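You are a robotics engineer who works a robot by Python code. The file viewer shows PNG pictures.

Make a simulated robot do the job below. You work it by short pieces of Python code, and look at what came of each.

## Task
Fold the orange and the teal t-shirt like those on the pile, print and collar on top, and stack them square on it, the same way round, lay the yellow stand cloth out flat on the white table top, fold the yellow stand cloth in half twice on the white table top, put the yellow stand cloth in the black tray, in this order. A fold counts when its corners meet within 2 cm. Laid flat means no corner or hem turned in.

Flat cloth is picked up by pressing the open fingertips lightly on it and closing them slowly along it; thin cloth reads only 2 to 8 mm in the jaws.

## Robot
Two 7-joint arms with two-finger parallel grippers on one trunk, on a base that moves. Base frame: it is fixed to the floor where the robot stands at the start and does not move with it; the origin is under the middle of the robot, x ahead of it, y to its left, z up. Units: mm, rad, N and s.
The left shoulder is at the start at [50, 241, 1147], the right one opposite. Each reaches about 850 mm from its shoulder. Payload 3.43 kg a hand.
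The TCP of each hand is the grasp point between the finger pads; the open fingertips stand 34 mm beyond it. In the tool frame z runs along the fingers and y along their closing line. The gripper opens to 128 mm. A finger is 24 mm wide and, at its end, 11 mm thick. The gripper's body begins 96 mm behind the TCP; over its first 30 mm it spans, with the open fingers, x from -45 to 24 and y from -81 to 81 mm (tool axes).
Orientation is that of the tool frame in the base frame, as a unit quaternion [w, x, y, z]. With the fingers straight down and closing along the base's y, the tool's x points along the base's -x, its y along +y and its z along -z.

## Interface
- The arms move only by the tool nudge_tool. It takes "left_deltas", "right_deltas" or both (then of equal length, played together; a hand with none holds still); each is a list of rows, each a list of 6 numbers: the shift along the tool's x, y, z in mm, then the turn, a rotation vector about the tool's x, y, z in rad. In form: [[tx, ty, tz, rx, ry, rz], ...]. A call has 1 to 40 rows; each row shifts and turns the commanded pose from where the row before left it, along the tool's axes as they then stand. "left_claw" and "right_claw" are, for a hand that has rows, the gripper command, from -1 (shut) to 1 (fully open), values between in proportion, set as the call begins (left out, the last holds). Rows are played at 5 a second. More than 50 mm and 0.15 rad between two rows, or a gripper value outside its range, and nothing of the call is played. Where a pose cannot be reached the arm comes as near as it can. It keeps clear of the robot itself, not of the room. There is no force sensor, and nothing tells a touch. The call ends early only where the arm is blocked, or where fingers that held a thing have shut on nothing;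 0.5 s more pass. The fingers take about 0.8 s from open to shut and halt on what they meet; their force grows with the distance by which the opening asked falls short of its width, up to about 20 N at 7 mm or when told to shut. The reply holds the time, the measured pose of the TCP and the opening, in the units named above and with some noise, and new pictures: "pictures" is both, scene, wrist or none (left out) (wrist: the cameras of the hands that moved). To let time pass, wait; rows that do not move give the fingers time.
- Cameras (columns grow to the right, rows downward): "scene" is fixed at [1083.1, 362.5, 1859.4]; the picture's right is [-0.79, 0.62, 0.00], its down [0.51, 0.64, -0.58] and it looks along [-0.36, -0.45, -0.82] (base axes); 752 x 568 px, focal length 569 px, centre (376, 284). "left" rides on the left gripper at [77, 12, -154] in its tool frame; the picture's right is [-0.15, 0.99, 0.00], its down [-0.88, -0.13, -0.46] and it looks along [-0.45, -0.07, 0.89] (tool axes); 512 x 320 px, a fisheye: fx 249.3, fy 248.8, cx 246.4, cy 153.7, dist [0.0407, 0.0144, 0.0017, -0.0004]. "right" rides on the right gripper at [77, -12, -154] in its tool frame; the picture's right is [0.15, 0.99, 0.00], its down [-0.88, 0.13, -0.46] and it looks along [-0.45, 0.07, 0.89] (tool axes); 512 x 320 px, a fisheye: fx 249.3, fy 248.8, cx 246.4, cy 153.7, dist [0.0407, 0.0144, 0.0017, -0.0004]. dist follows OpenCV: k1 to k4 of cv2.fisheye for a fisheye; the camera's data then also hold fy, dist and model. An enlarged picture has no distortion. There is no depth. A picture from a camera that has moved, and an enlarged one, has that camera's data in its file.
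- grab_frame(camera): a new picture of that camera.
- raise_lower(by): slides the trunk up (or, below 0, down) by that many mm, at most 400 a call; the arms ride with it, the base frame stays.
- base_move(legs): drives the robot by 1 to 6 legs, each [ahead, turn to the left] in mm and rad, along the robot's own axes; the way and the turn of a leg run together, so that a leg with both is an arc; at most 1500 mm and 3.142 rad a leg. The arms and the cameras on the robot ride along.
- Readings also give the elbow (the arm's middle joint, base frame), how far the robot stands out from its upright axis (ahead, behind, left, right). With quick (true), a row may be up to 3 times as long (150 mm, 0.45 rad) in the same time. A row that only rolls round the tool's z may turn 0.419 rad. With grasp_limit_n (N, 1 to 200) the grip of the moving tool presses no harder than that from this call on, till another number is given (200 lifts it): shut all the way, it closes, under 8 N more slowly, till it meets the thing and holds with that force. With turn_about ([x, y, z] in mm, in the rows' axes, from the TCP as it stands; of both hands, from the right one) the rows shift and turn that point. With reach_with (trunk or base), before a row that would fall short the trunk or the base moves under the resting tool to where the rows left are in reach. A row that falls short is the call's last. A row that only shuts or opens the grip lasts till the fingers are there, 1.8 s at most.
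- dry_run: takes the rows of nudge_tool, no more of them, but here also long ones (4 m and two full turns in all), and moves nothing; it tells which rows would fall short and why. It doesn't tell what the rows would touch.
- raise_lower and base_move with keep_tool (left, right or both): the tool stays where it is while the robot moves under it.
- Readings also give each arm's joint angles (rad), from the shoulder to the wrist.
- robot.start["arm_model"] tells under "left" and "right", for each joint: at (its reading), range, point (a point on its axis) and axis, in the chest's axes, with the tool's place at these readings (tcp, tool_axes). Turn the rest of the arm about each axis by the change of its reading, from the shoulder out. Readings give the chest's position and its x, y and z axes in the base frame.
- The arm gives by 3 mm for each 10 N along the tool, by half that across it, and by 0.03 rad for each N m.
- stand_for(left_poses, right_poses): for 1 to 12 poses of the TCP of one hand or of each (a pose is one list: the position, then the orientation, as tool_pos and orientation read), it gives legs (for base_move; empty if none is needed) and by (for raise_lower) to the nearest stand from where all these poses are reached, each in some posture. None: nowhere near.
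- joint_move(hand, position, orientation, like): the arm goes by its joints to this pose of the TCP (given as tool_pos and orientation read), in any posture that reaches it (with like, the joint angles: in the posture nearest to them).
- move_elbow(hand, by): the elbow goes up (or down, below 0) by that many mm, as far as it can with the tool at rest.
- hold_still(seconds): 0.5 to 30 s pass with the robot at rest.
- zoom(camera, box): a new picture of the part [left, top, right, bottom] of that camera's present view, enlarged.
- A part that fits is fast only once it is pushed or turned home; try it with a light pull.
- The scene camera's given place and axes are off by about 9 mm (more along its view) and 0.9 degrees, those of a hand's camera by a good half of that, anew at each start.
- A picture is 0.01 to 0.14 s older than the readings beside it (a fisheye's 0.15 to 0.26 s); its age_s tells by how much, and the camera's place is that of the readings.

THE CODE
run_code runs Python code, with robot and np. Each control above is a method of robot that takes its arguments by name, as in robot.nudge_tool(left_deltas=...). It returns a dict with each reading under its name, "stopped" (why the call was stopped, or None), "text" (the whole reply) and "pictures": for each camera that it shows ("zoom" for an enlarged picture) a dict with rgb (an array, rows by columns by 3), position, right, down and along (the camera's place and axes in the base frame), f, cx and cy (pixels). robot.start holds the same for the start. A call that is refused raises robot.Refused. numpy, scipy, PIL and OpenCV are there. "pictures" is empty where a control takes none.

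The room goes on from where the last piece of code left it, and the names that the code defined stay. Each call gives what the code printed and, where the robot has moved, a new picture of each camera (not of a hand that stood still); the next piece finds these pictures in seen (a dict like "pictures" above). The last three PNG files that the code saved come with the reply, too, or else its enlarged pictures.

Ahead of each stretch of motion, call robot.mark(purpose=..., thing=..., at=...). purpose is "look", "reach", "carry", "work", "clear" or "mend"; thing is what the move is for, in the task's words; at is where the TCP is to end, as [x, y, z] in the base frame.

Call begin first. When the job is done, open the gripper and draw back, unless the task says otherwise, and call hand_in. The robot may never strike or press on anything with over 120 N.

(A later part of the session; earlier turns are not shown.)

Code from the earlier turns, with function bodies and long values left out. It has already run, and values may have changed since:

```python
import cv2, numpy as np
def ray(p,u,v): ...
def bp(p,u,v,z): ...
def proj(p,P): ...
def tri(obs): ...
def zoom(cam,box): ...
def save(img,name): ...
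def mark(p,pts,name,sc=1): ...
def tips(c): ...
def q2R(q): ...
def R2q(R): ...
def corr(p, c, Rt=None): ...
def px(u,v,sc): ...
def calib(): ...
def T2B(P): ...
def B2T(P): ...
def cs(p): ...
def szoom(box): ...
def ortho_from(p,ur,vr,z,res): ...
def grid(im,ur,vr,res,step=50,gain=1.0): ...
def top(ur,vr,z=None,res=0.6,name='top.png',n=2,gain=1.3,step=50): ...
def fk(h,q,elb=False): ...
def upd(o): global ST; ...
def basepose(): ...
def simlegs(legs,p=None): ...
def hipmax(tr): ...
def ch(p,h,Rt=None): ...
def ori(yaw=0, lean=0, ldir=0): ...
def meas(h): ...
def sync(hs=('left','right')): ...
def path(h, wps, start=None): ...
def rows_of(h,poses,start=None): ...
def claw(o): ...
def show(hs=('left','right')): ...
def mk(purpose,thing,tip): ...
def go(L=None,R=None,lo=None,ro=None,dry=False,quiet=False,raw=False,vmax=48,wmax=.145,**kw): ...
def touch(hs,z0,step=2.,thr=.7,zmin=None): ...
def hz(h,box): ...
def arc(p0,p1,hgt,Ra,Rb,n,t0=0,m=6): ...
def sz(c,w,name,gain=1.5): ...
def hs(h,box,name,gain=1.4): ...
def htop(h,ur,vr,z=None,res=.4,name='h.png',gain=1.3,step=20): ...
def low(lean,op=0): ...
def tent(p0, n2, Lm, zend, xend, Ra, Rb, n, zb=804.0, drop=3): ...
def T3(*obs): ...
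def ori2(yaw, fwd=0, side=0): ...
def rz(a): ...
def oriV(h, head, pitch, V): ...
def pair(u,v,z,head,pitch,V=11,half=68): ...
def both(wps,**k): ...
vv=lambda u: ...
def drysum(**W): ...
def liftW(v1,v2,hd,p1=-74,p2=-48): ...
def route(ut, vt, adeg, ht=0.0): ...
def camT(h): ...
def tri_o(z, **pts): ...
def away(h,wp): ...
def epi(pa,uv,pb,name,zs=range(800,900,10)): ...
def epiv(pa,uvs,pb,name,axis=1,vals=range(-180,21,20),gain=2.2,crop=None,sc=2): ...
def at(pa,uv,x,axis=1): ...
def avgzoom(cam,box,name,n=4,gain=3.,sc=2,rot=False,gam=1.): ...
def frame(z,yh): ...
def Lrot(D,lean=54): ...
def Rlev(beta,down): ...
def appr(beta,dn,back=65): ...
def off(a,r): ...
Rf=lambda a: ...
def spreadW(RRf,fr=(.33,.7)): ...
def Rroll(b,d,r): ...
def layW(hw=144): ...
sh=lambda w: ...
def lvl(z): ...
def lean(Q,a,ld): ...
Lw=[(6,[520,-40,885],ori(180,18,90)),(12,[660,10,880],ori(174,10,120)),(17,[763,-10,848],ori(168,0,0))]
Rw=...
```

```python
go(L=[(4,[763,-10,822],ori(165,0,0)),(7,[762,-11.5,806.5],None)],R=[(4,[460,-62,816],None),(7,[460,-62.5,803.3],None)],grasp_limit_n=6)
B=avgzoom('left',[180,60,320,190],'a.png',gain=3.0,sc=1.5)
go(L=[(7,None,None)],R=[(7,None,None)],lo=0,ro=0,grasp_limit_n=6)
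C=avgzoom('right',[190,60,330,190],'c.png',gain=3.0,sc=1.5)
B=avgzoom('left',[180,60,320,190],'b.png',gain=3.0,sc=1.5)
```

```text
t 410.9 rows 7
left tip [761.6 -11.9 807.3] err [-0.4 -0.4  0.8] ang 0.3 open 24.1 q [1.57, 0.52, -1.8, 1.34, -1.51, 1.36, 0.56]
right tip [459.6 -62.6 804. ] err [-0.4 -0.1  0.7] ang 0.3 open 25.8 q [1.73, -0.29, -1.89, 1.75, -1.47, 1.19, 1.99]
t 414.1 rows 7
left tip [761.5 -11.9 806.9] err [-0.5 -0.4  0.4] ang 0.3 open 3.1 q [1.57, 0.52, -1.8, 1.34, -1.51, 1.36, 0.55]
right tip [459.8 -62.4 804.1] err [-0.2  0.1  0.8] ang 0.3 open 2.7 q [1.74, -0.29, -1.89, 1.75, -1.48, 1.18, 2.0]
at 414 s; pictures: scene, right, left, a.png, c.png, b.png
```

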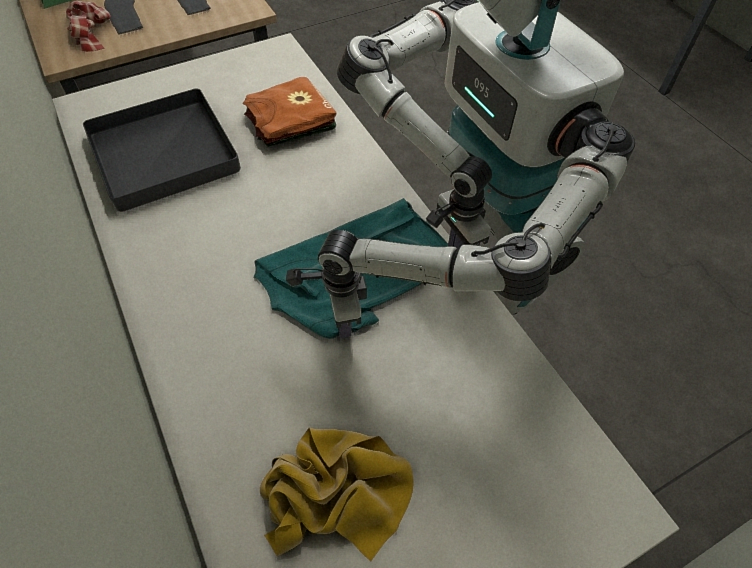

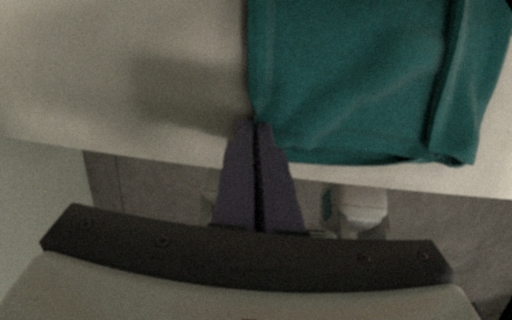

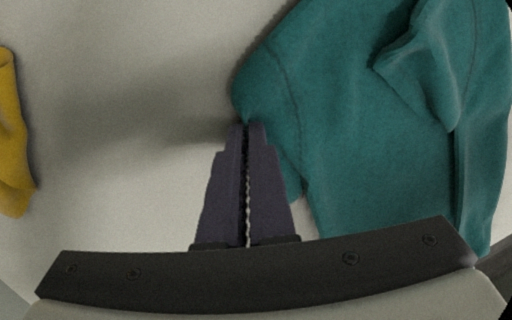

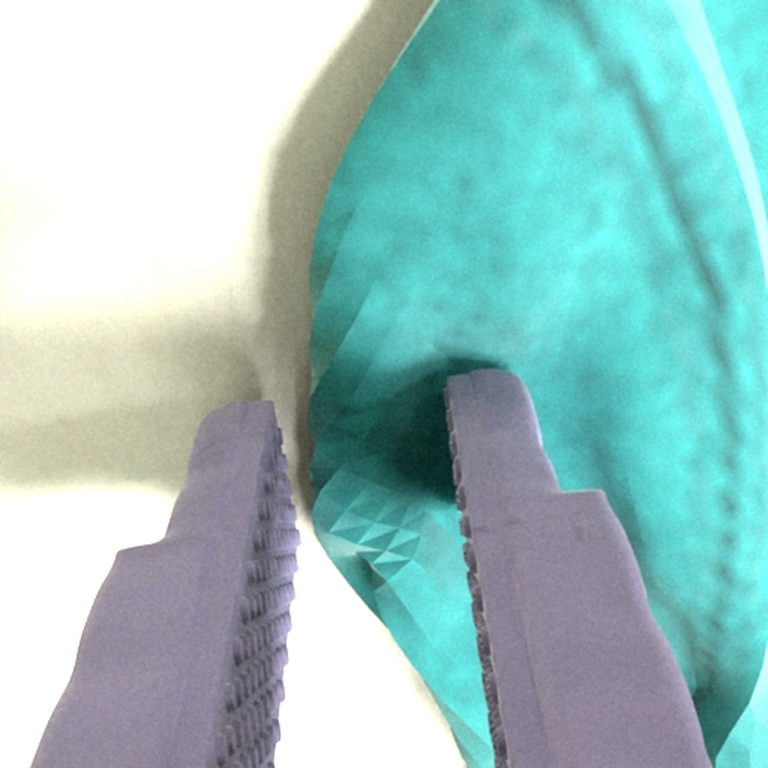

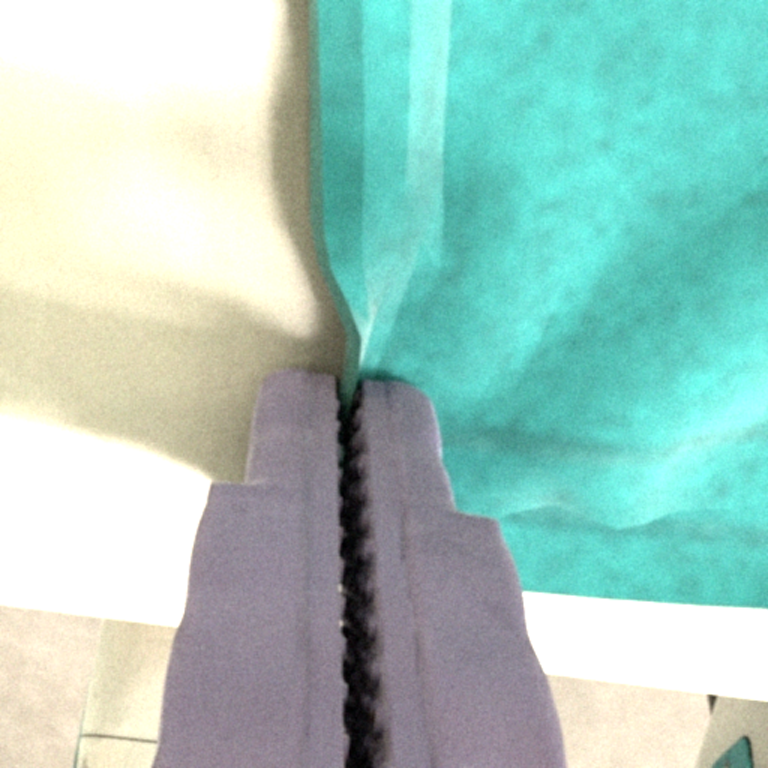

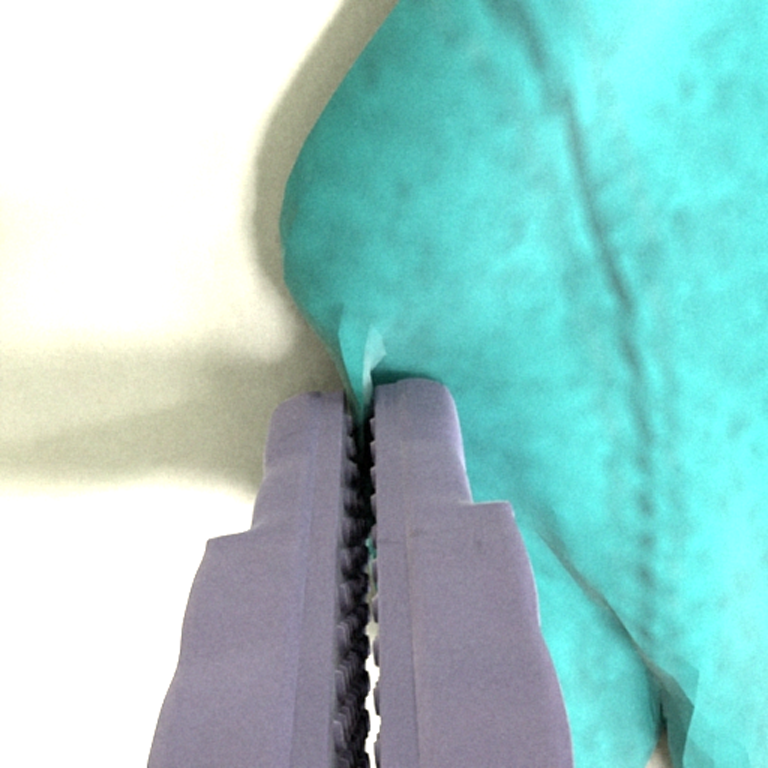

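```python
Lw=[(4,[770,-18,845],ori(160,4,90)),(8,[776,-58,888],ori(172,6,180)),(12,[777,-98,915],ori(195,10,200))]
Rw=[(4,[461,-70,812],None),(8,[463,-88,832],ori(-180,5,-90)),(12,[465,-110,851],ori(-180,12,-90))]
print(drysum(L=Lw,R=Rw))
mk('work','teal t-shirt',[768,-212,830])
go(L=Lw,R=Rw,grasp_limit_n=15)
A=sz([740,-120,860],200,'a.png',2.8)
B=avgzoom('left',[130,20,420,220],'b.png',gain=3.0,sc=1.8)
```

```text
every row is in reach
t 417.1 rows 12
left tip [777.4 -98.4 915.2] err [ 0.4 -0.4  0.2] ang 0.3 open 2.7 q [1.76, 0.33, -1.74, 1.38, -1.54, 1.48, 1.3]
right tip [ 464.1 -110.3  850.7] err [-0.9 -0.3 -0.3] ang 0.4 open 2.4 q [1.81, 0.05, -1.83, 2.12, -1.59, 1.05, 2.07]
at 417 s; pictures: scene, right, left, a.png, b.png
```

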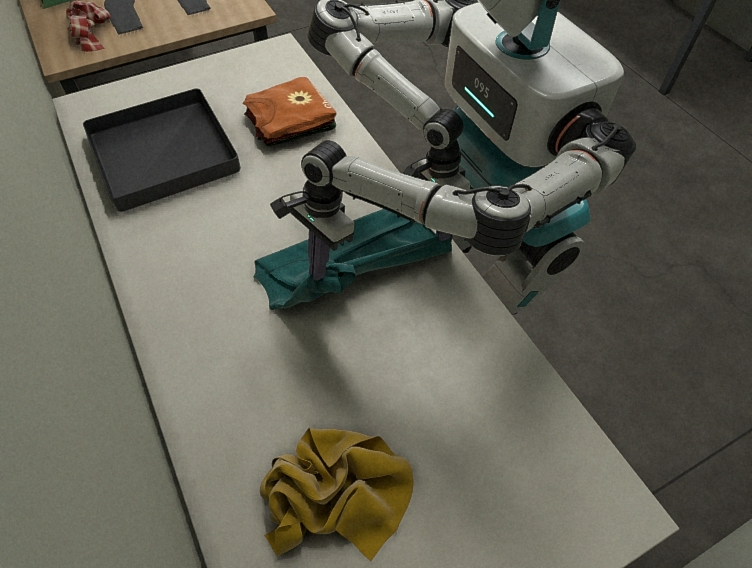

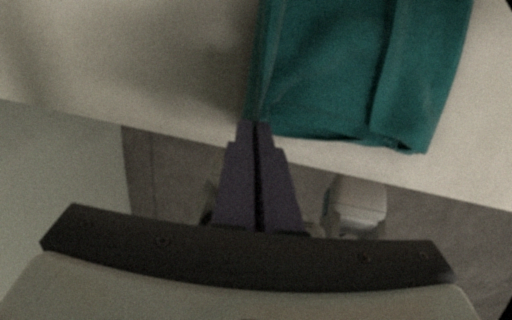

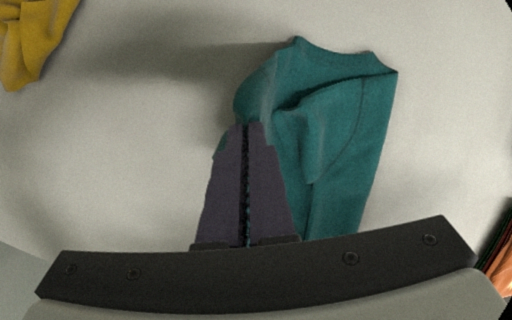

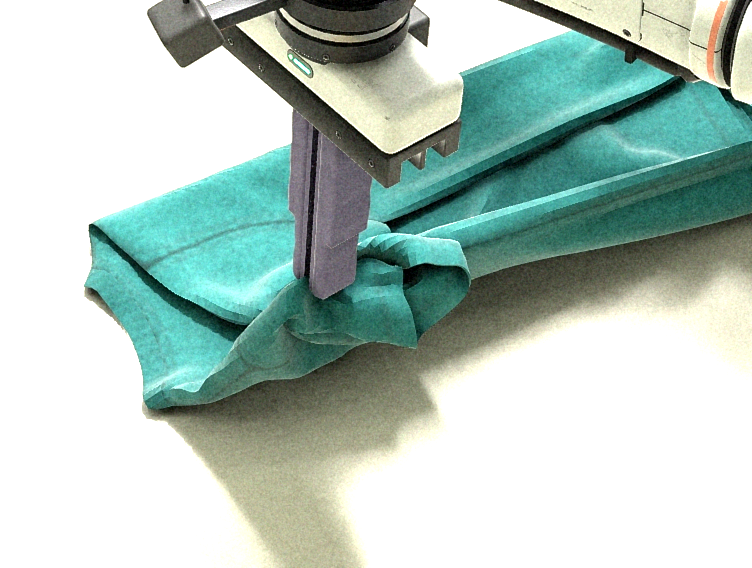

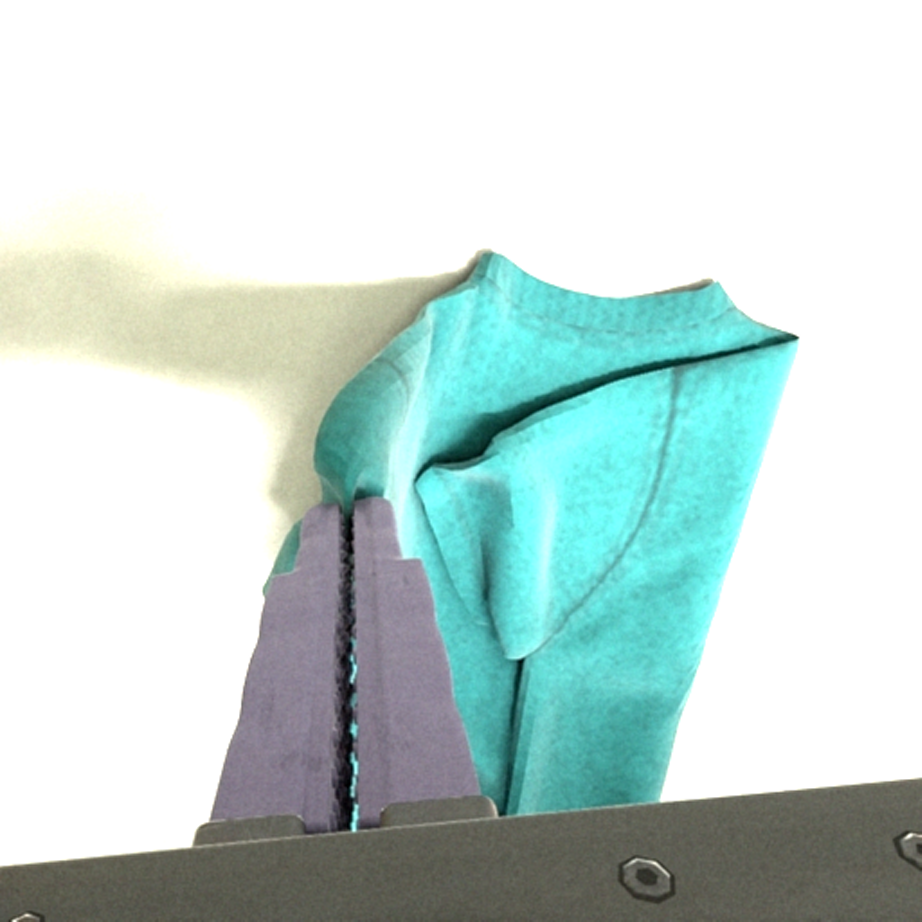

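```python
Lw=[(5,[775,-148,874],ori(218,16,205)),(10,[771,-192,836],ori(235,20,210))]
Rw=[(5,[466,-136,838],ori(-180,22,-90)),(10,[467,-163,820],ori(-180,31,-90))]
print(drysum(L=Lw,R=Rw))
go(L=Lw,R=Rw)
top([410,930],[-400,50],name='a.png',gain=2.4,res=.5,z=812)
htop('left',[640,900],[-320,-60],res=.27,name='b.png',gain=2.8,z=815)
htop('right',[410,660],[-310,-60],res=.27,name='c.png',gain=2.8,z=812)
```

```text
every row is in reach
t 419.9 rows 10
left tip [ 770.5 -192.1  835.2] err [-0.5 -0.1 -0.8] ang 0.3 open 2.7 q [1.65, -0.0, -1.87, 1.27, -1.75, 1.39, 2.27]
right tip [ 466.2 -163.2  819.9] err [-0.8 -0.2 -0.1] ang 0.2 open 2.4 q [1.65, 0.53, -2.04, 2.42, -2.13, 0.75, 2.07]
at 421 s; pictures: scene, right, left, a.png, b.png, c.png
```

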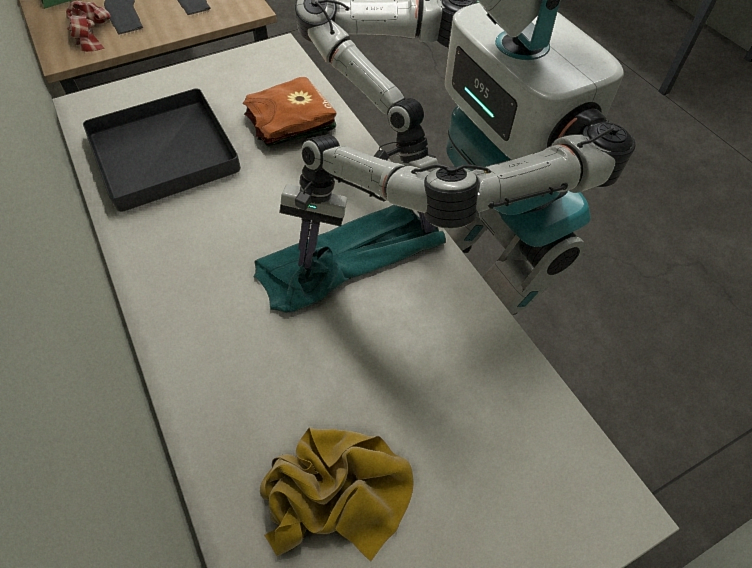

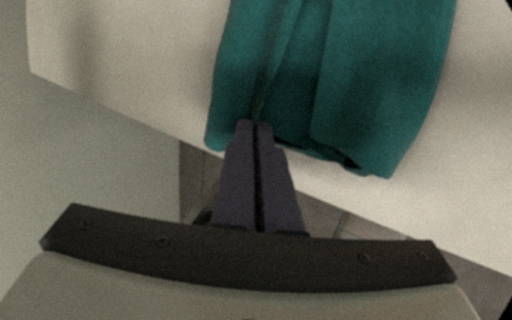

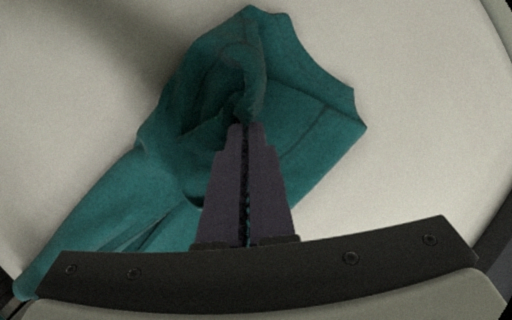

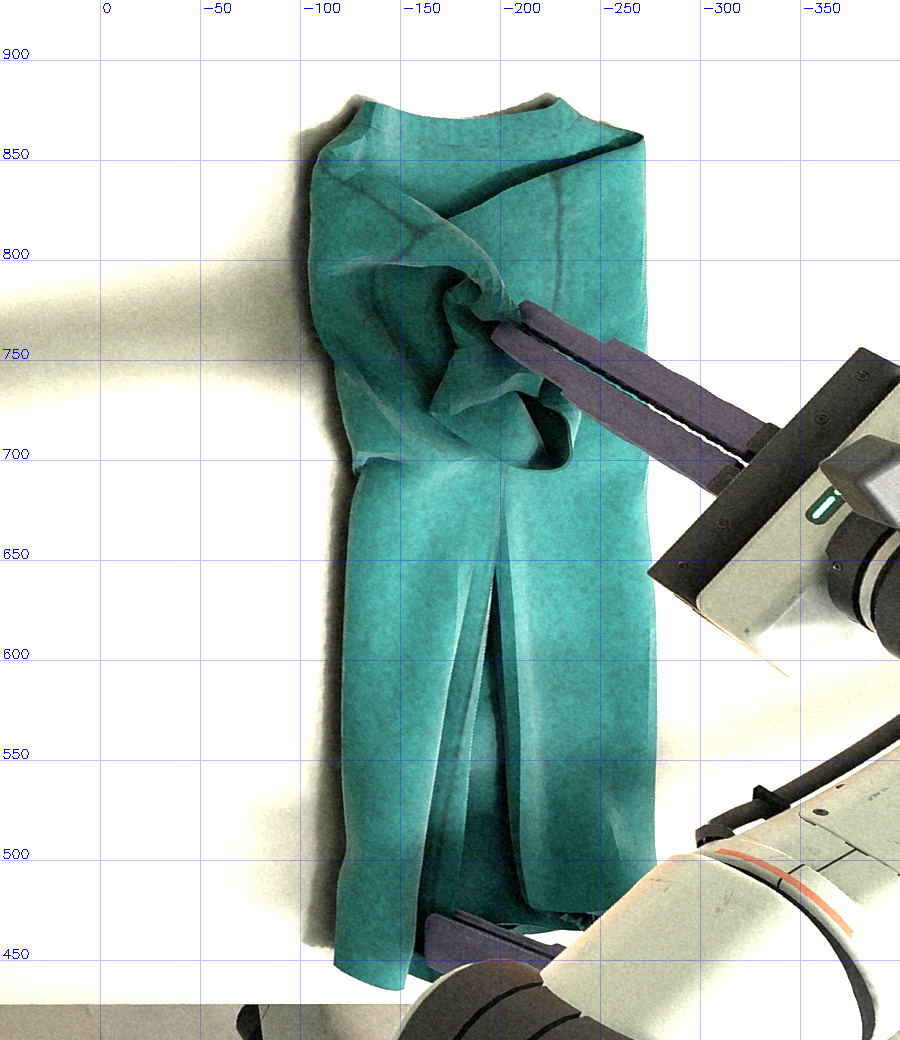

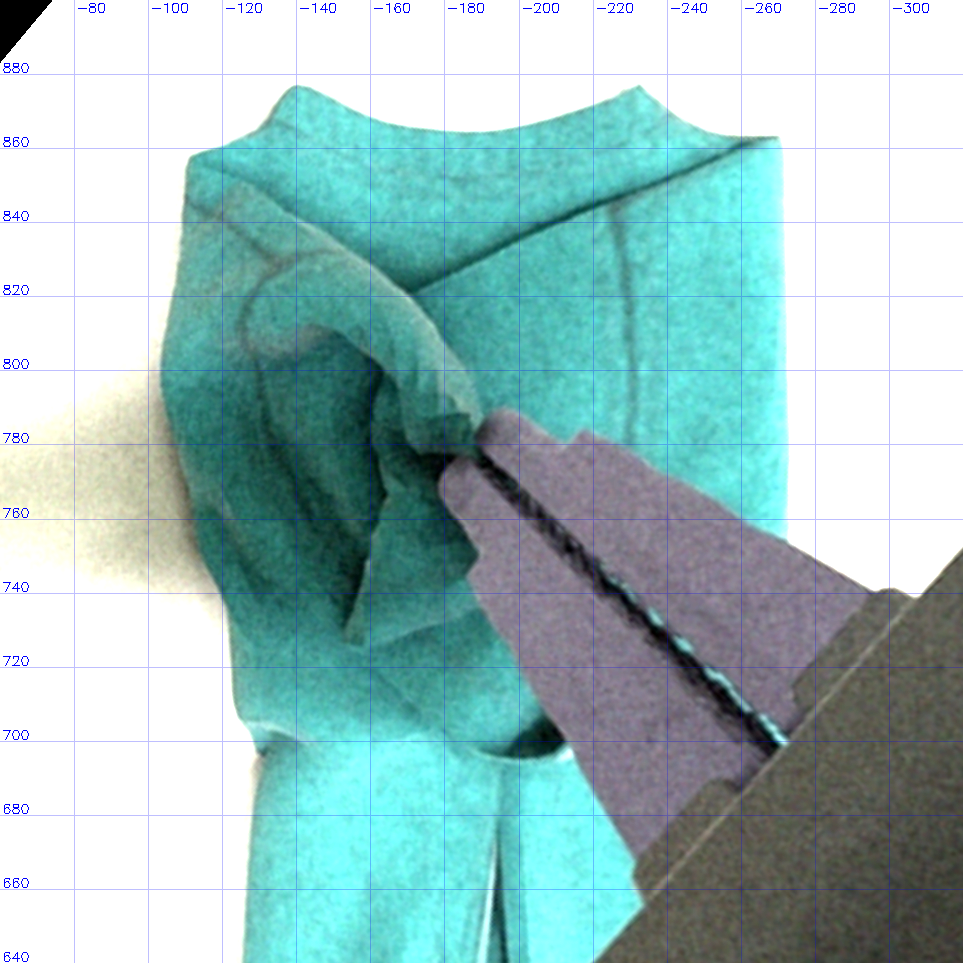

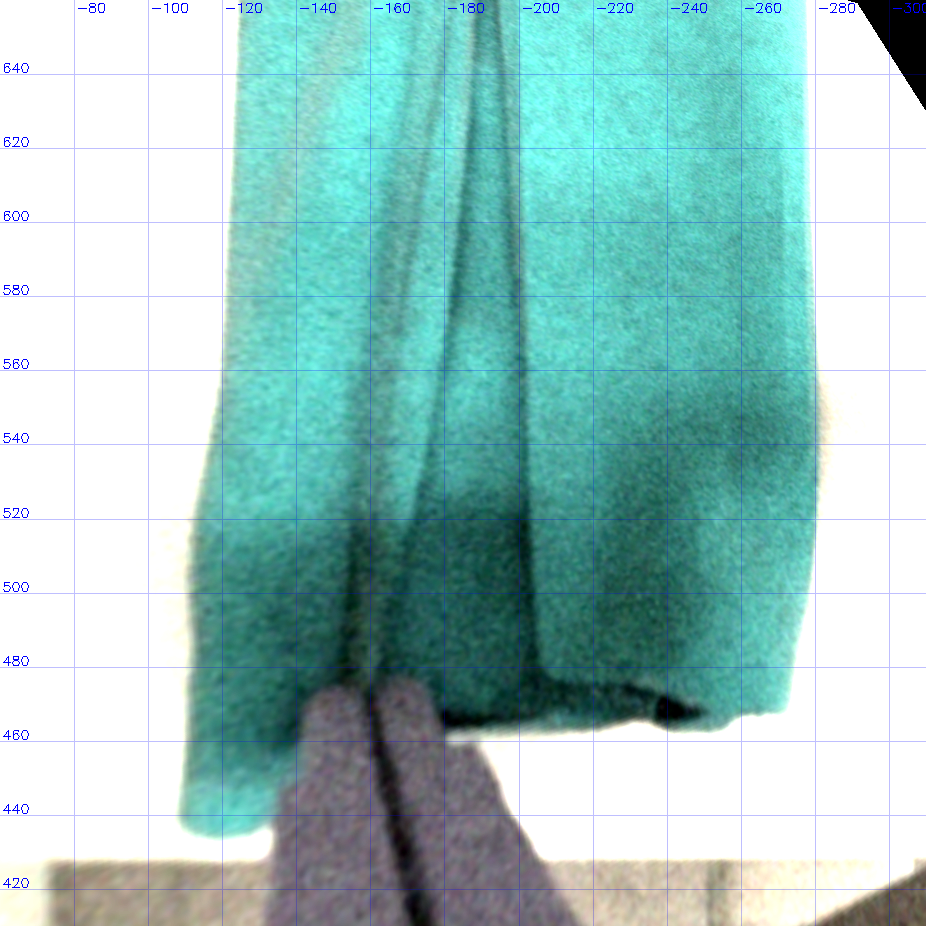

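```python
mk('mend','teal t-shirt',[773,-150,845])
go(L=[(3,[772,-172,848],None),(7,[772,-146,846],ori(222,16,205))],R=[(3,[466,-157,824],None),(7,[466,-150,820],ori(-180,27,-90))])
top([410,930],[-400,50],name='a.png',gain=2.4,res=.5,z=812)
htop('left',[640,900],[-320,-60],res=.27,name='b.png',gain=2.8,z=815)
A=sz([760,-150,840],110,'c.png',3.0)
```

```text
t 423.1 rows 7
left tip [ 771.8 -146.5  845.6] err [-0.2 -0.5 -0.4] ang 0.4 open 2.7 q [1.68, 0.17, -1.85, 1.39, -1.7, 1.36, 1.97]
right tip [ 465.7 -150.2  819.4] err [-0.3 -0.2 -0.6] ang 0.1 open 2.4 q [1.66, 0.41, -2.0, 2.37, -2.04, 0.82, 2.11]
at 423 s; pictures: scene, right, left, a.png, b.png, c.png
```

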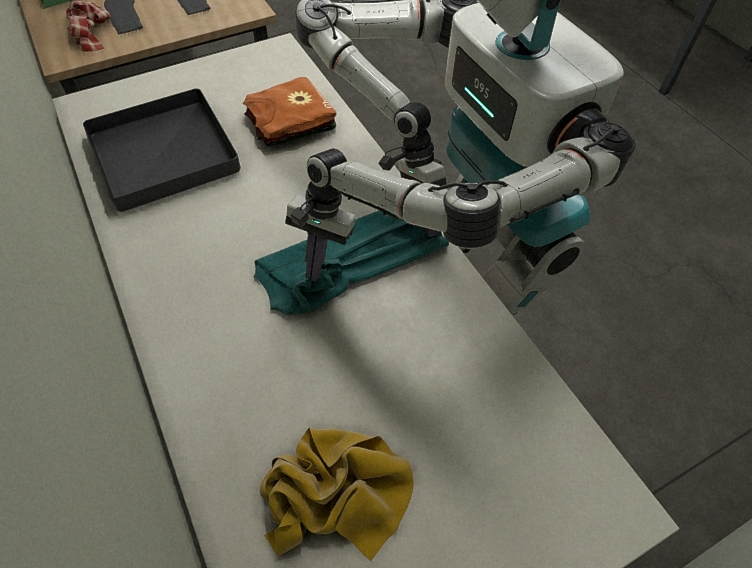

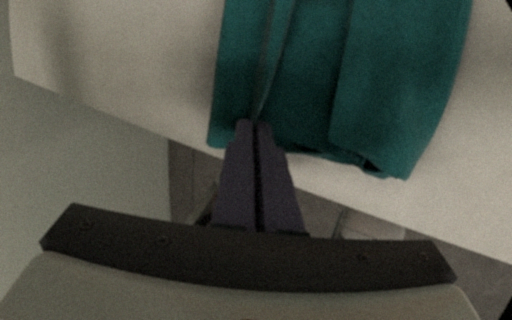

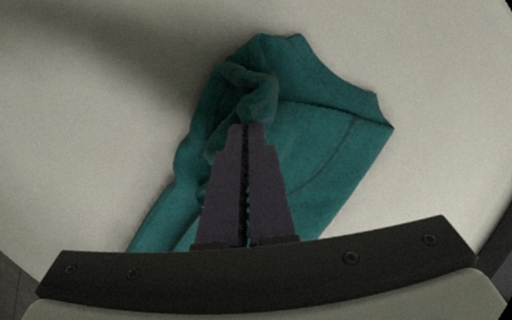

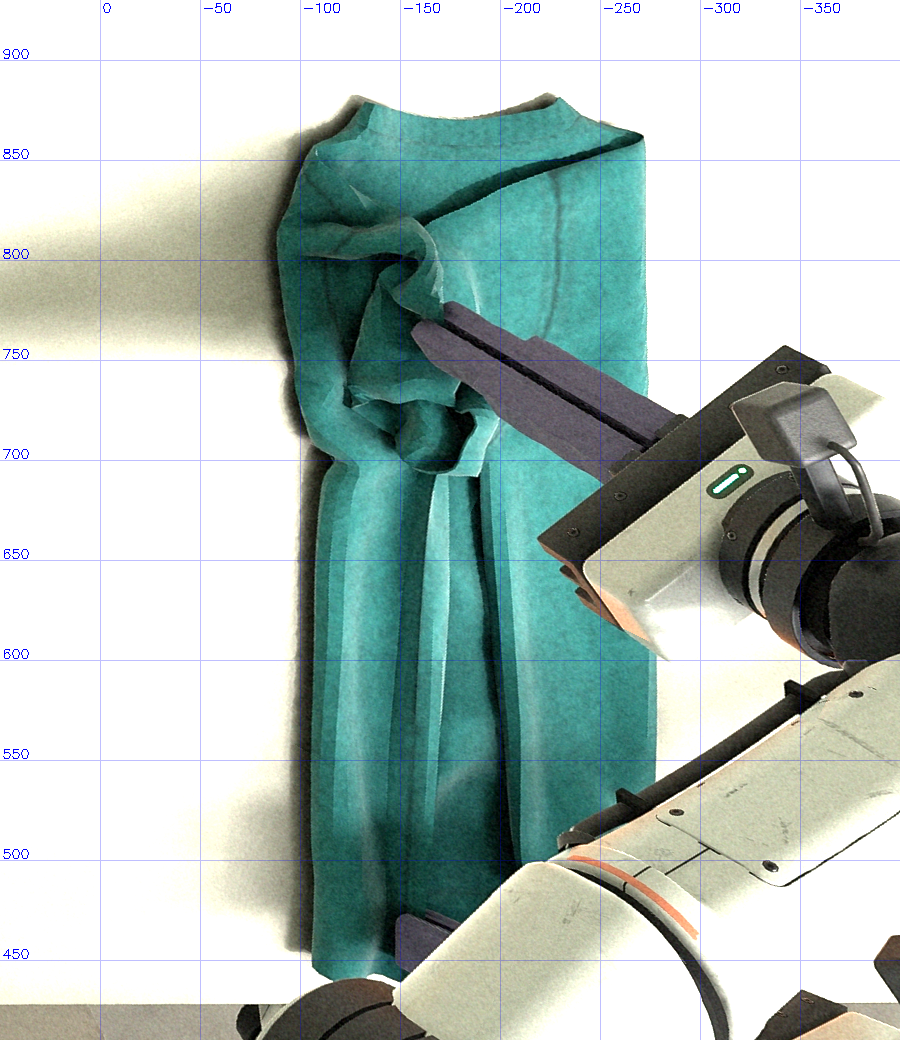

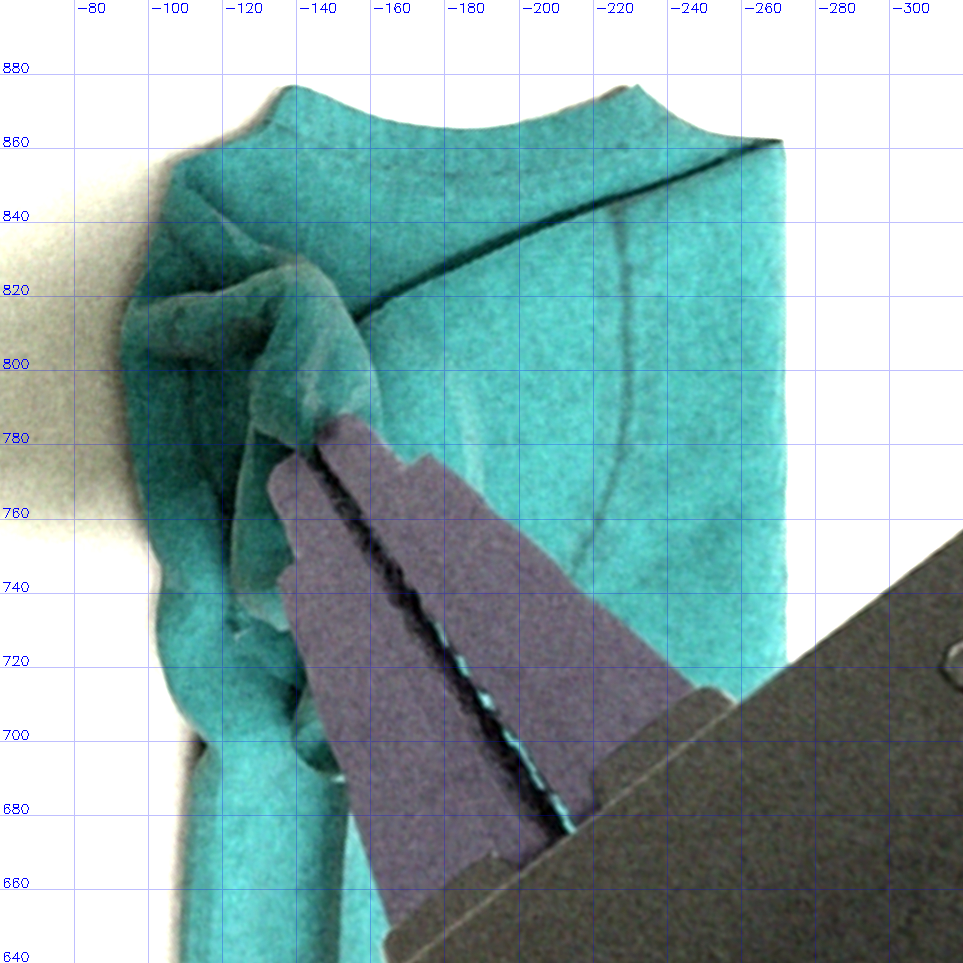

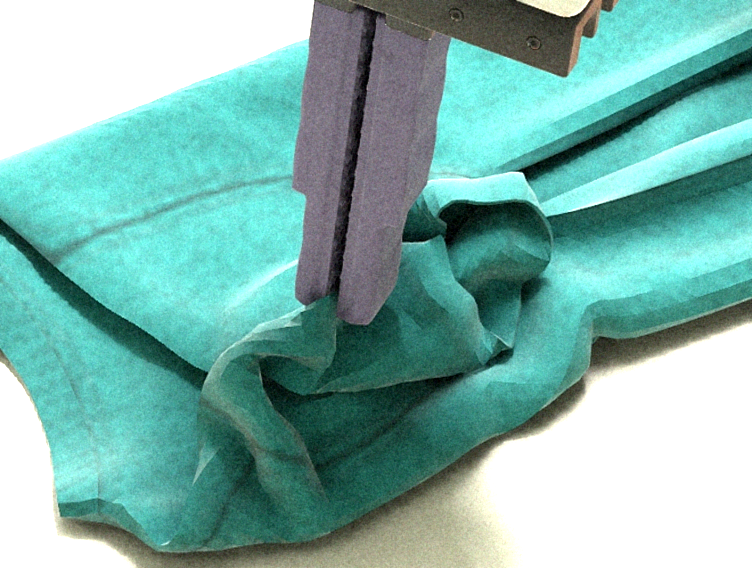

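```python
go(L=[(3,[772,-156,842],None)],quiet=True)
go(L=[(3,None,None)],lo=20,quiet=True)
go(L=[(6,[745,-135,892],ori(200,4,205))])
B=avgzoom('left',[150,20,370,200],'b.png',gain=3.0,sc=2)
A=avgzoom('scene',[275,245,365,320],'a.png',gain=3.2,sc=2)
```

```text
t 426.9 rows 6
left tip [ 744.7 -135.5  892. ] err [-0.3 -0.5 -0. ] ang 0.2 open 19.7 q [1.71, 0.26, -1.73, 1.36, -1.48, 1.49, 1.43]
at 427 s; pictures: scene, left, b.png, a.png
```

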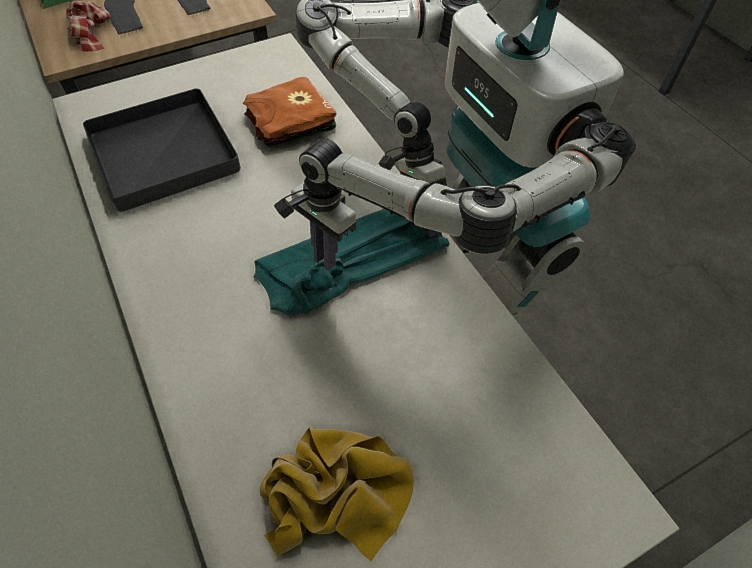

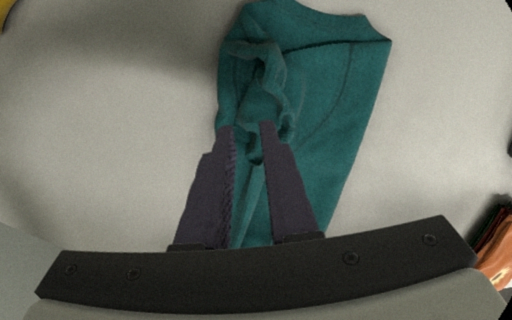

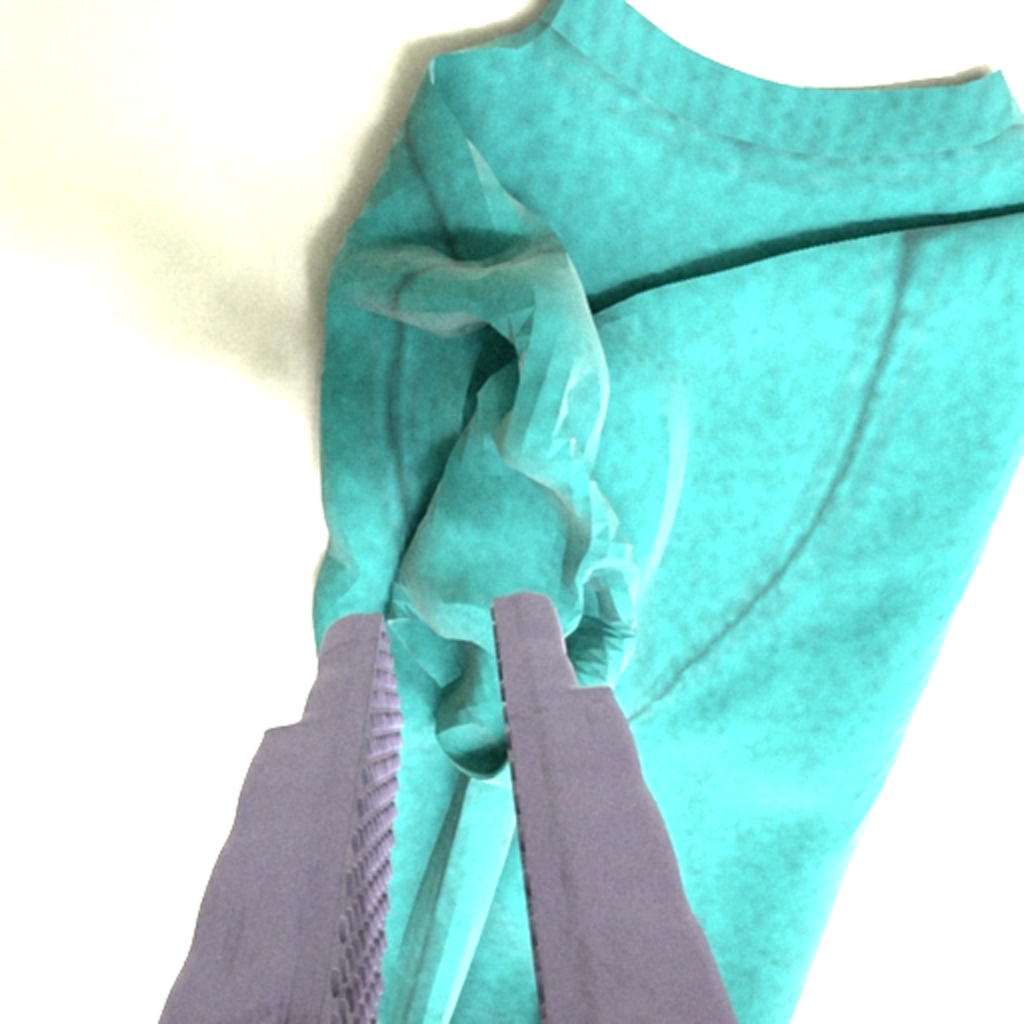

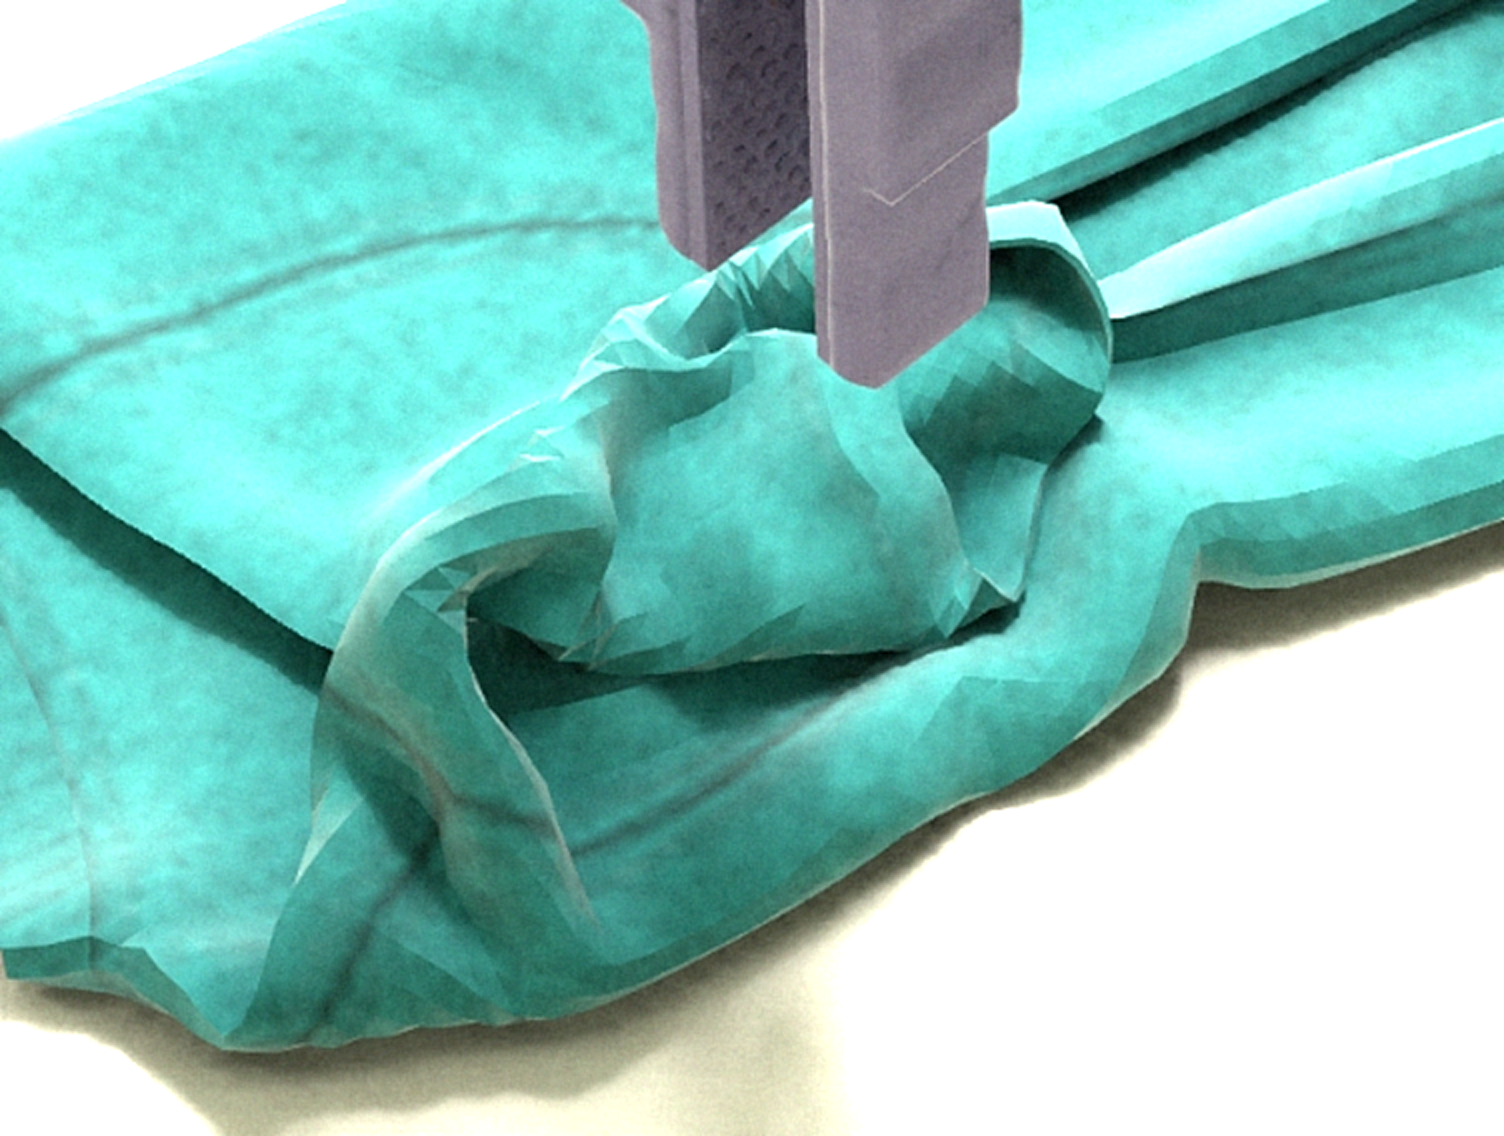

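```python
for a,b in (((1015,598),(391,618)),((945,635),(395,583)),((570,660),(478,398)),((780,332),(580,575)),((880,500),(470,600)),((1045,462),(440,690)),((1105,380),(470,775)),((820,715),(402,530)),((1195,515),(320,650)),((440,790),(450,265))):
    X,e=T3((A,a[0]/2,a[1]/2),(B,b[0]/2,b[1]/2));print(a,b,X,np.round(e,1))
```

```text
(1015, 598) (391, 618) [ 725.6 -125.1  812.3] [1. 1.]
(945, 635) (395, 583) [ 736.5 -124.2  812.1] [0.1 0.1]
(570, 660) (478, 398) [ 789.5 -135.2  827.1] [0.2 0.2]
(780, 332) (580, 575) [ 747.4 -168.7  834.5] [6.9 6.9]
(880, 500) (470, 600) [ 737.6 -144.7  820.4] [1. 1.]
(1045, 462) (440, 690) [ 711.  -142.3  817.2] [0.4 0.4]
(1105, 380) (470, 775) [ 691.8 -154.7  816.8] [5. 5.]
(820, 715) (402, 530) [ 753.7 -123.3  807.3] [3.5 3.5]
(1195, 515) (320, 650) [ 711.1 -109.5  834.1] [9.6 9.6]
(440, 790) (450, 265) [ 815.7 -122.5  828.5] [0.4 0.4]
at 427 s; pictures: none, as the robot has not moved
```

```python
mk('mend','teal t-shirt',[748,-135,816])
go(L=[(4,[748,-130,845],ori(175,12,90)),(8,[748,-135,816],None)],lo=26,grasp_limit_n=6)
B=avgzoom('left',[180,60,320,190],'a.png',gain=3.0,sc=1.5)
go(L=[(7,None,None)],lo=0,grasp_limit_n=6)
B=avgzoom('left',[180,60,320,190],'b.png',gain=3.0,sc=1.5)
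```

```text
t 429.1 rows 8
left tip [ 747.8 -135.2  815.9] err [-0.2 -0.2 -0.1] ang 0.2 open 25.5 q [1.51, 0.4, -1.68, 1.35, -1.48, 1.26, 0.85]
t 432.1 rows 7
left tip [ 747.7 -135.1  816.3] err [-0.3 -0.1  0.3] ang 0.2 open 2.7 q [1.51, 0.4, -1.68, 1.35, -1.48, 1.26, 0.85]
at 432 s; pictures: scene, left, a.png, b.png
```

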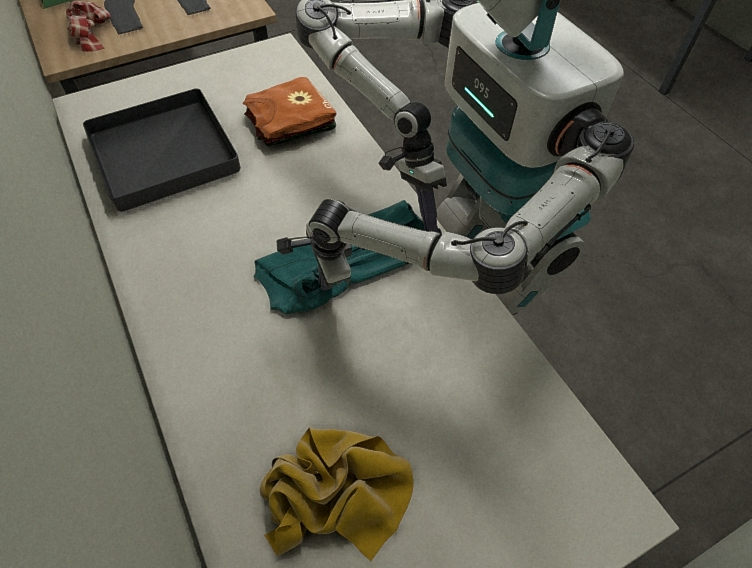

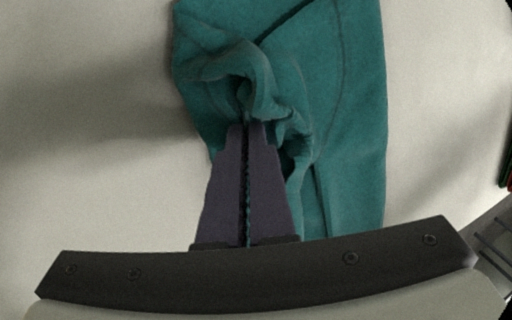

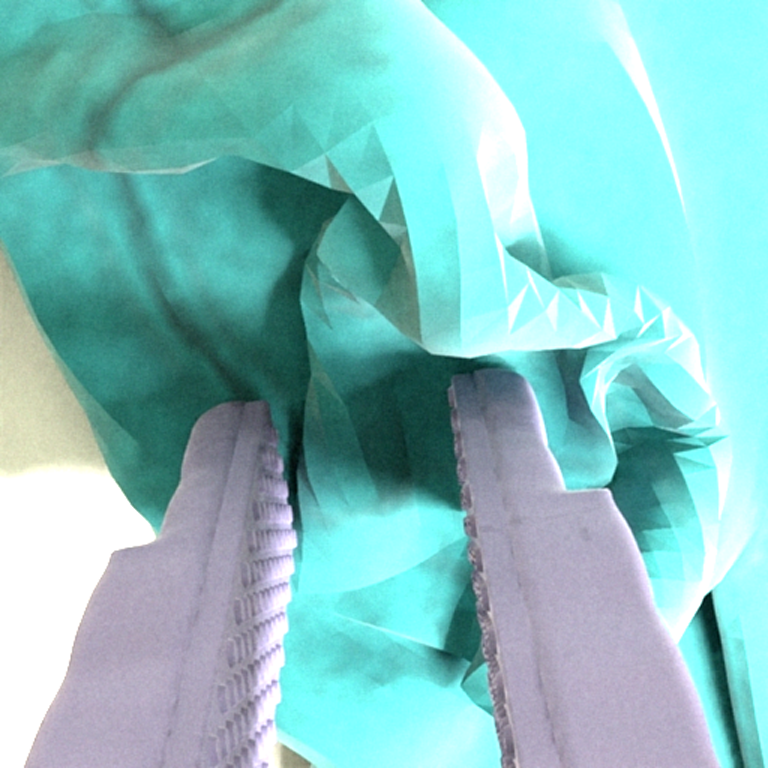

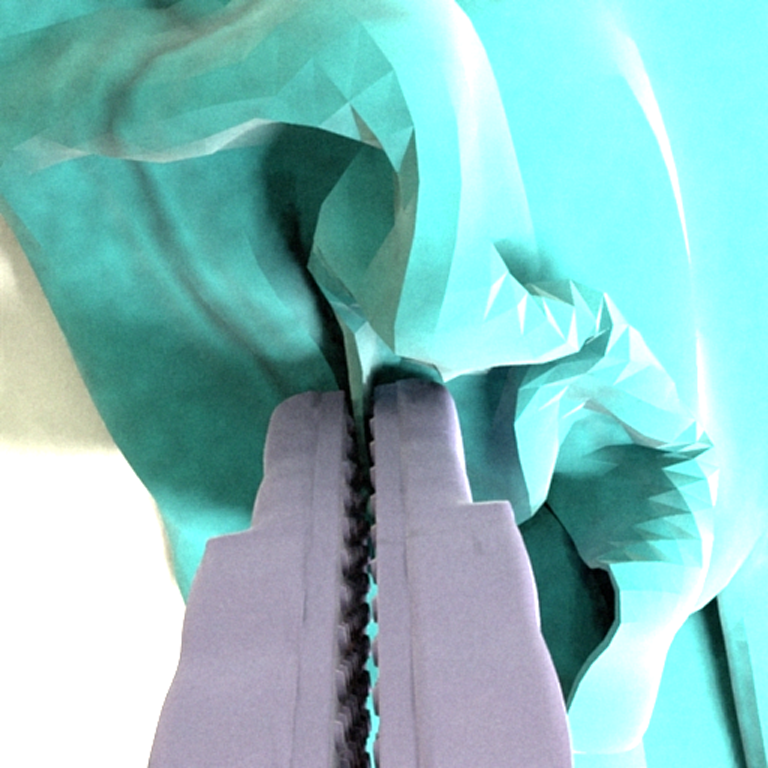

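```python
go(L=[(4,[752,-150,862],ori(185,4,120)),(9,[760,-205,850],ori(215,16,210))],grasp_limit_n=15)
B=avgzoom('left',[130,0,390,220],'b.png',gain=3.0,sc=2)
A=avgzoom('scene',[260,235,365,320],'a.png',gain=3.2,sc=1.5)
top([410,930],[-400,50],name='c.png',gain=2.4,res=.5,z=812)
```

```text
t 434.5 rows 9
left tip [ 760.1 -205.6  849.5] err [ 0.1 -0.6 -0.5] ang 0.2 open 2.4 q [1.67, -0.02, -1.83, 1.24, -1.67, 1.42, 1.88]
at 435 s; pictures: scene, left, b.png, a.png, c.png
```

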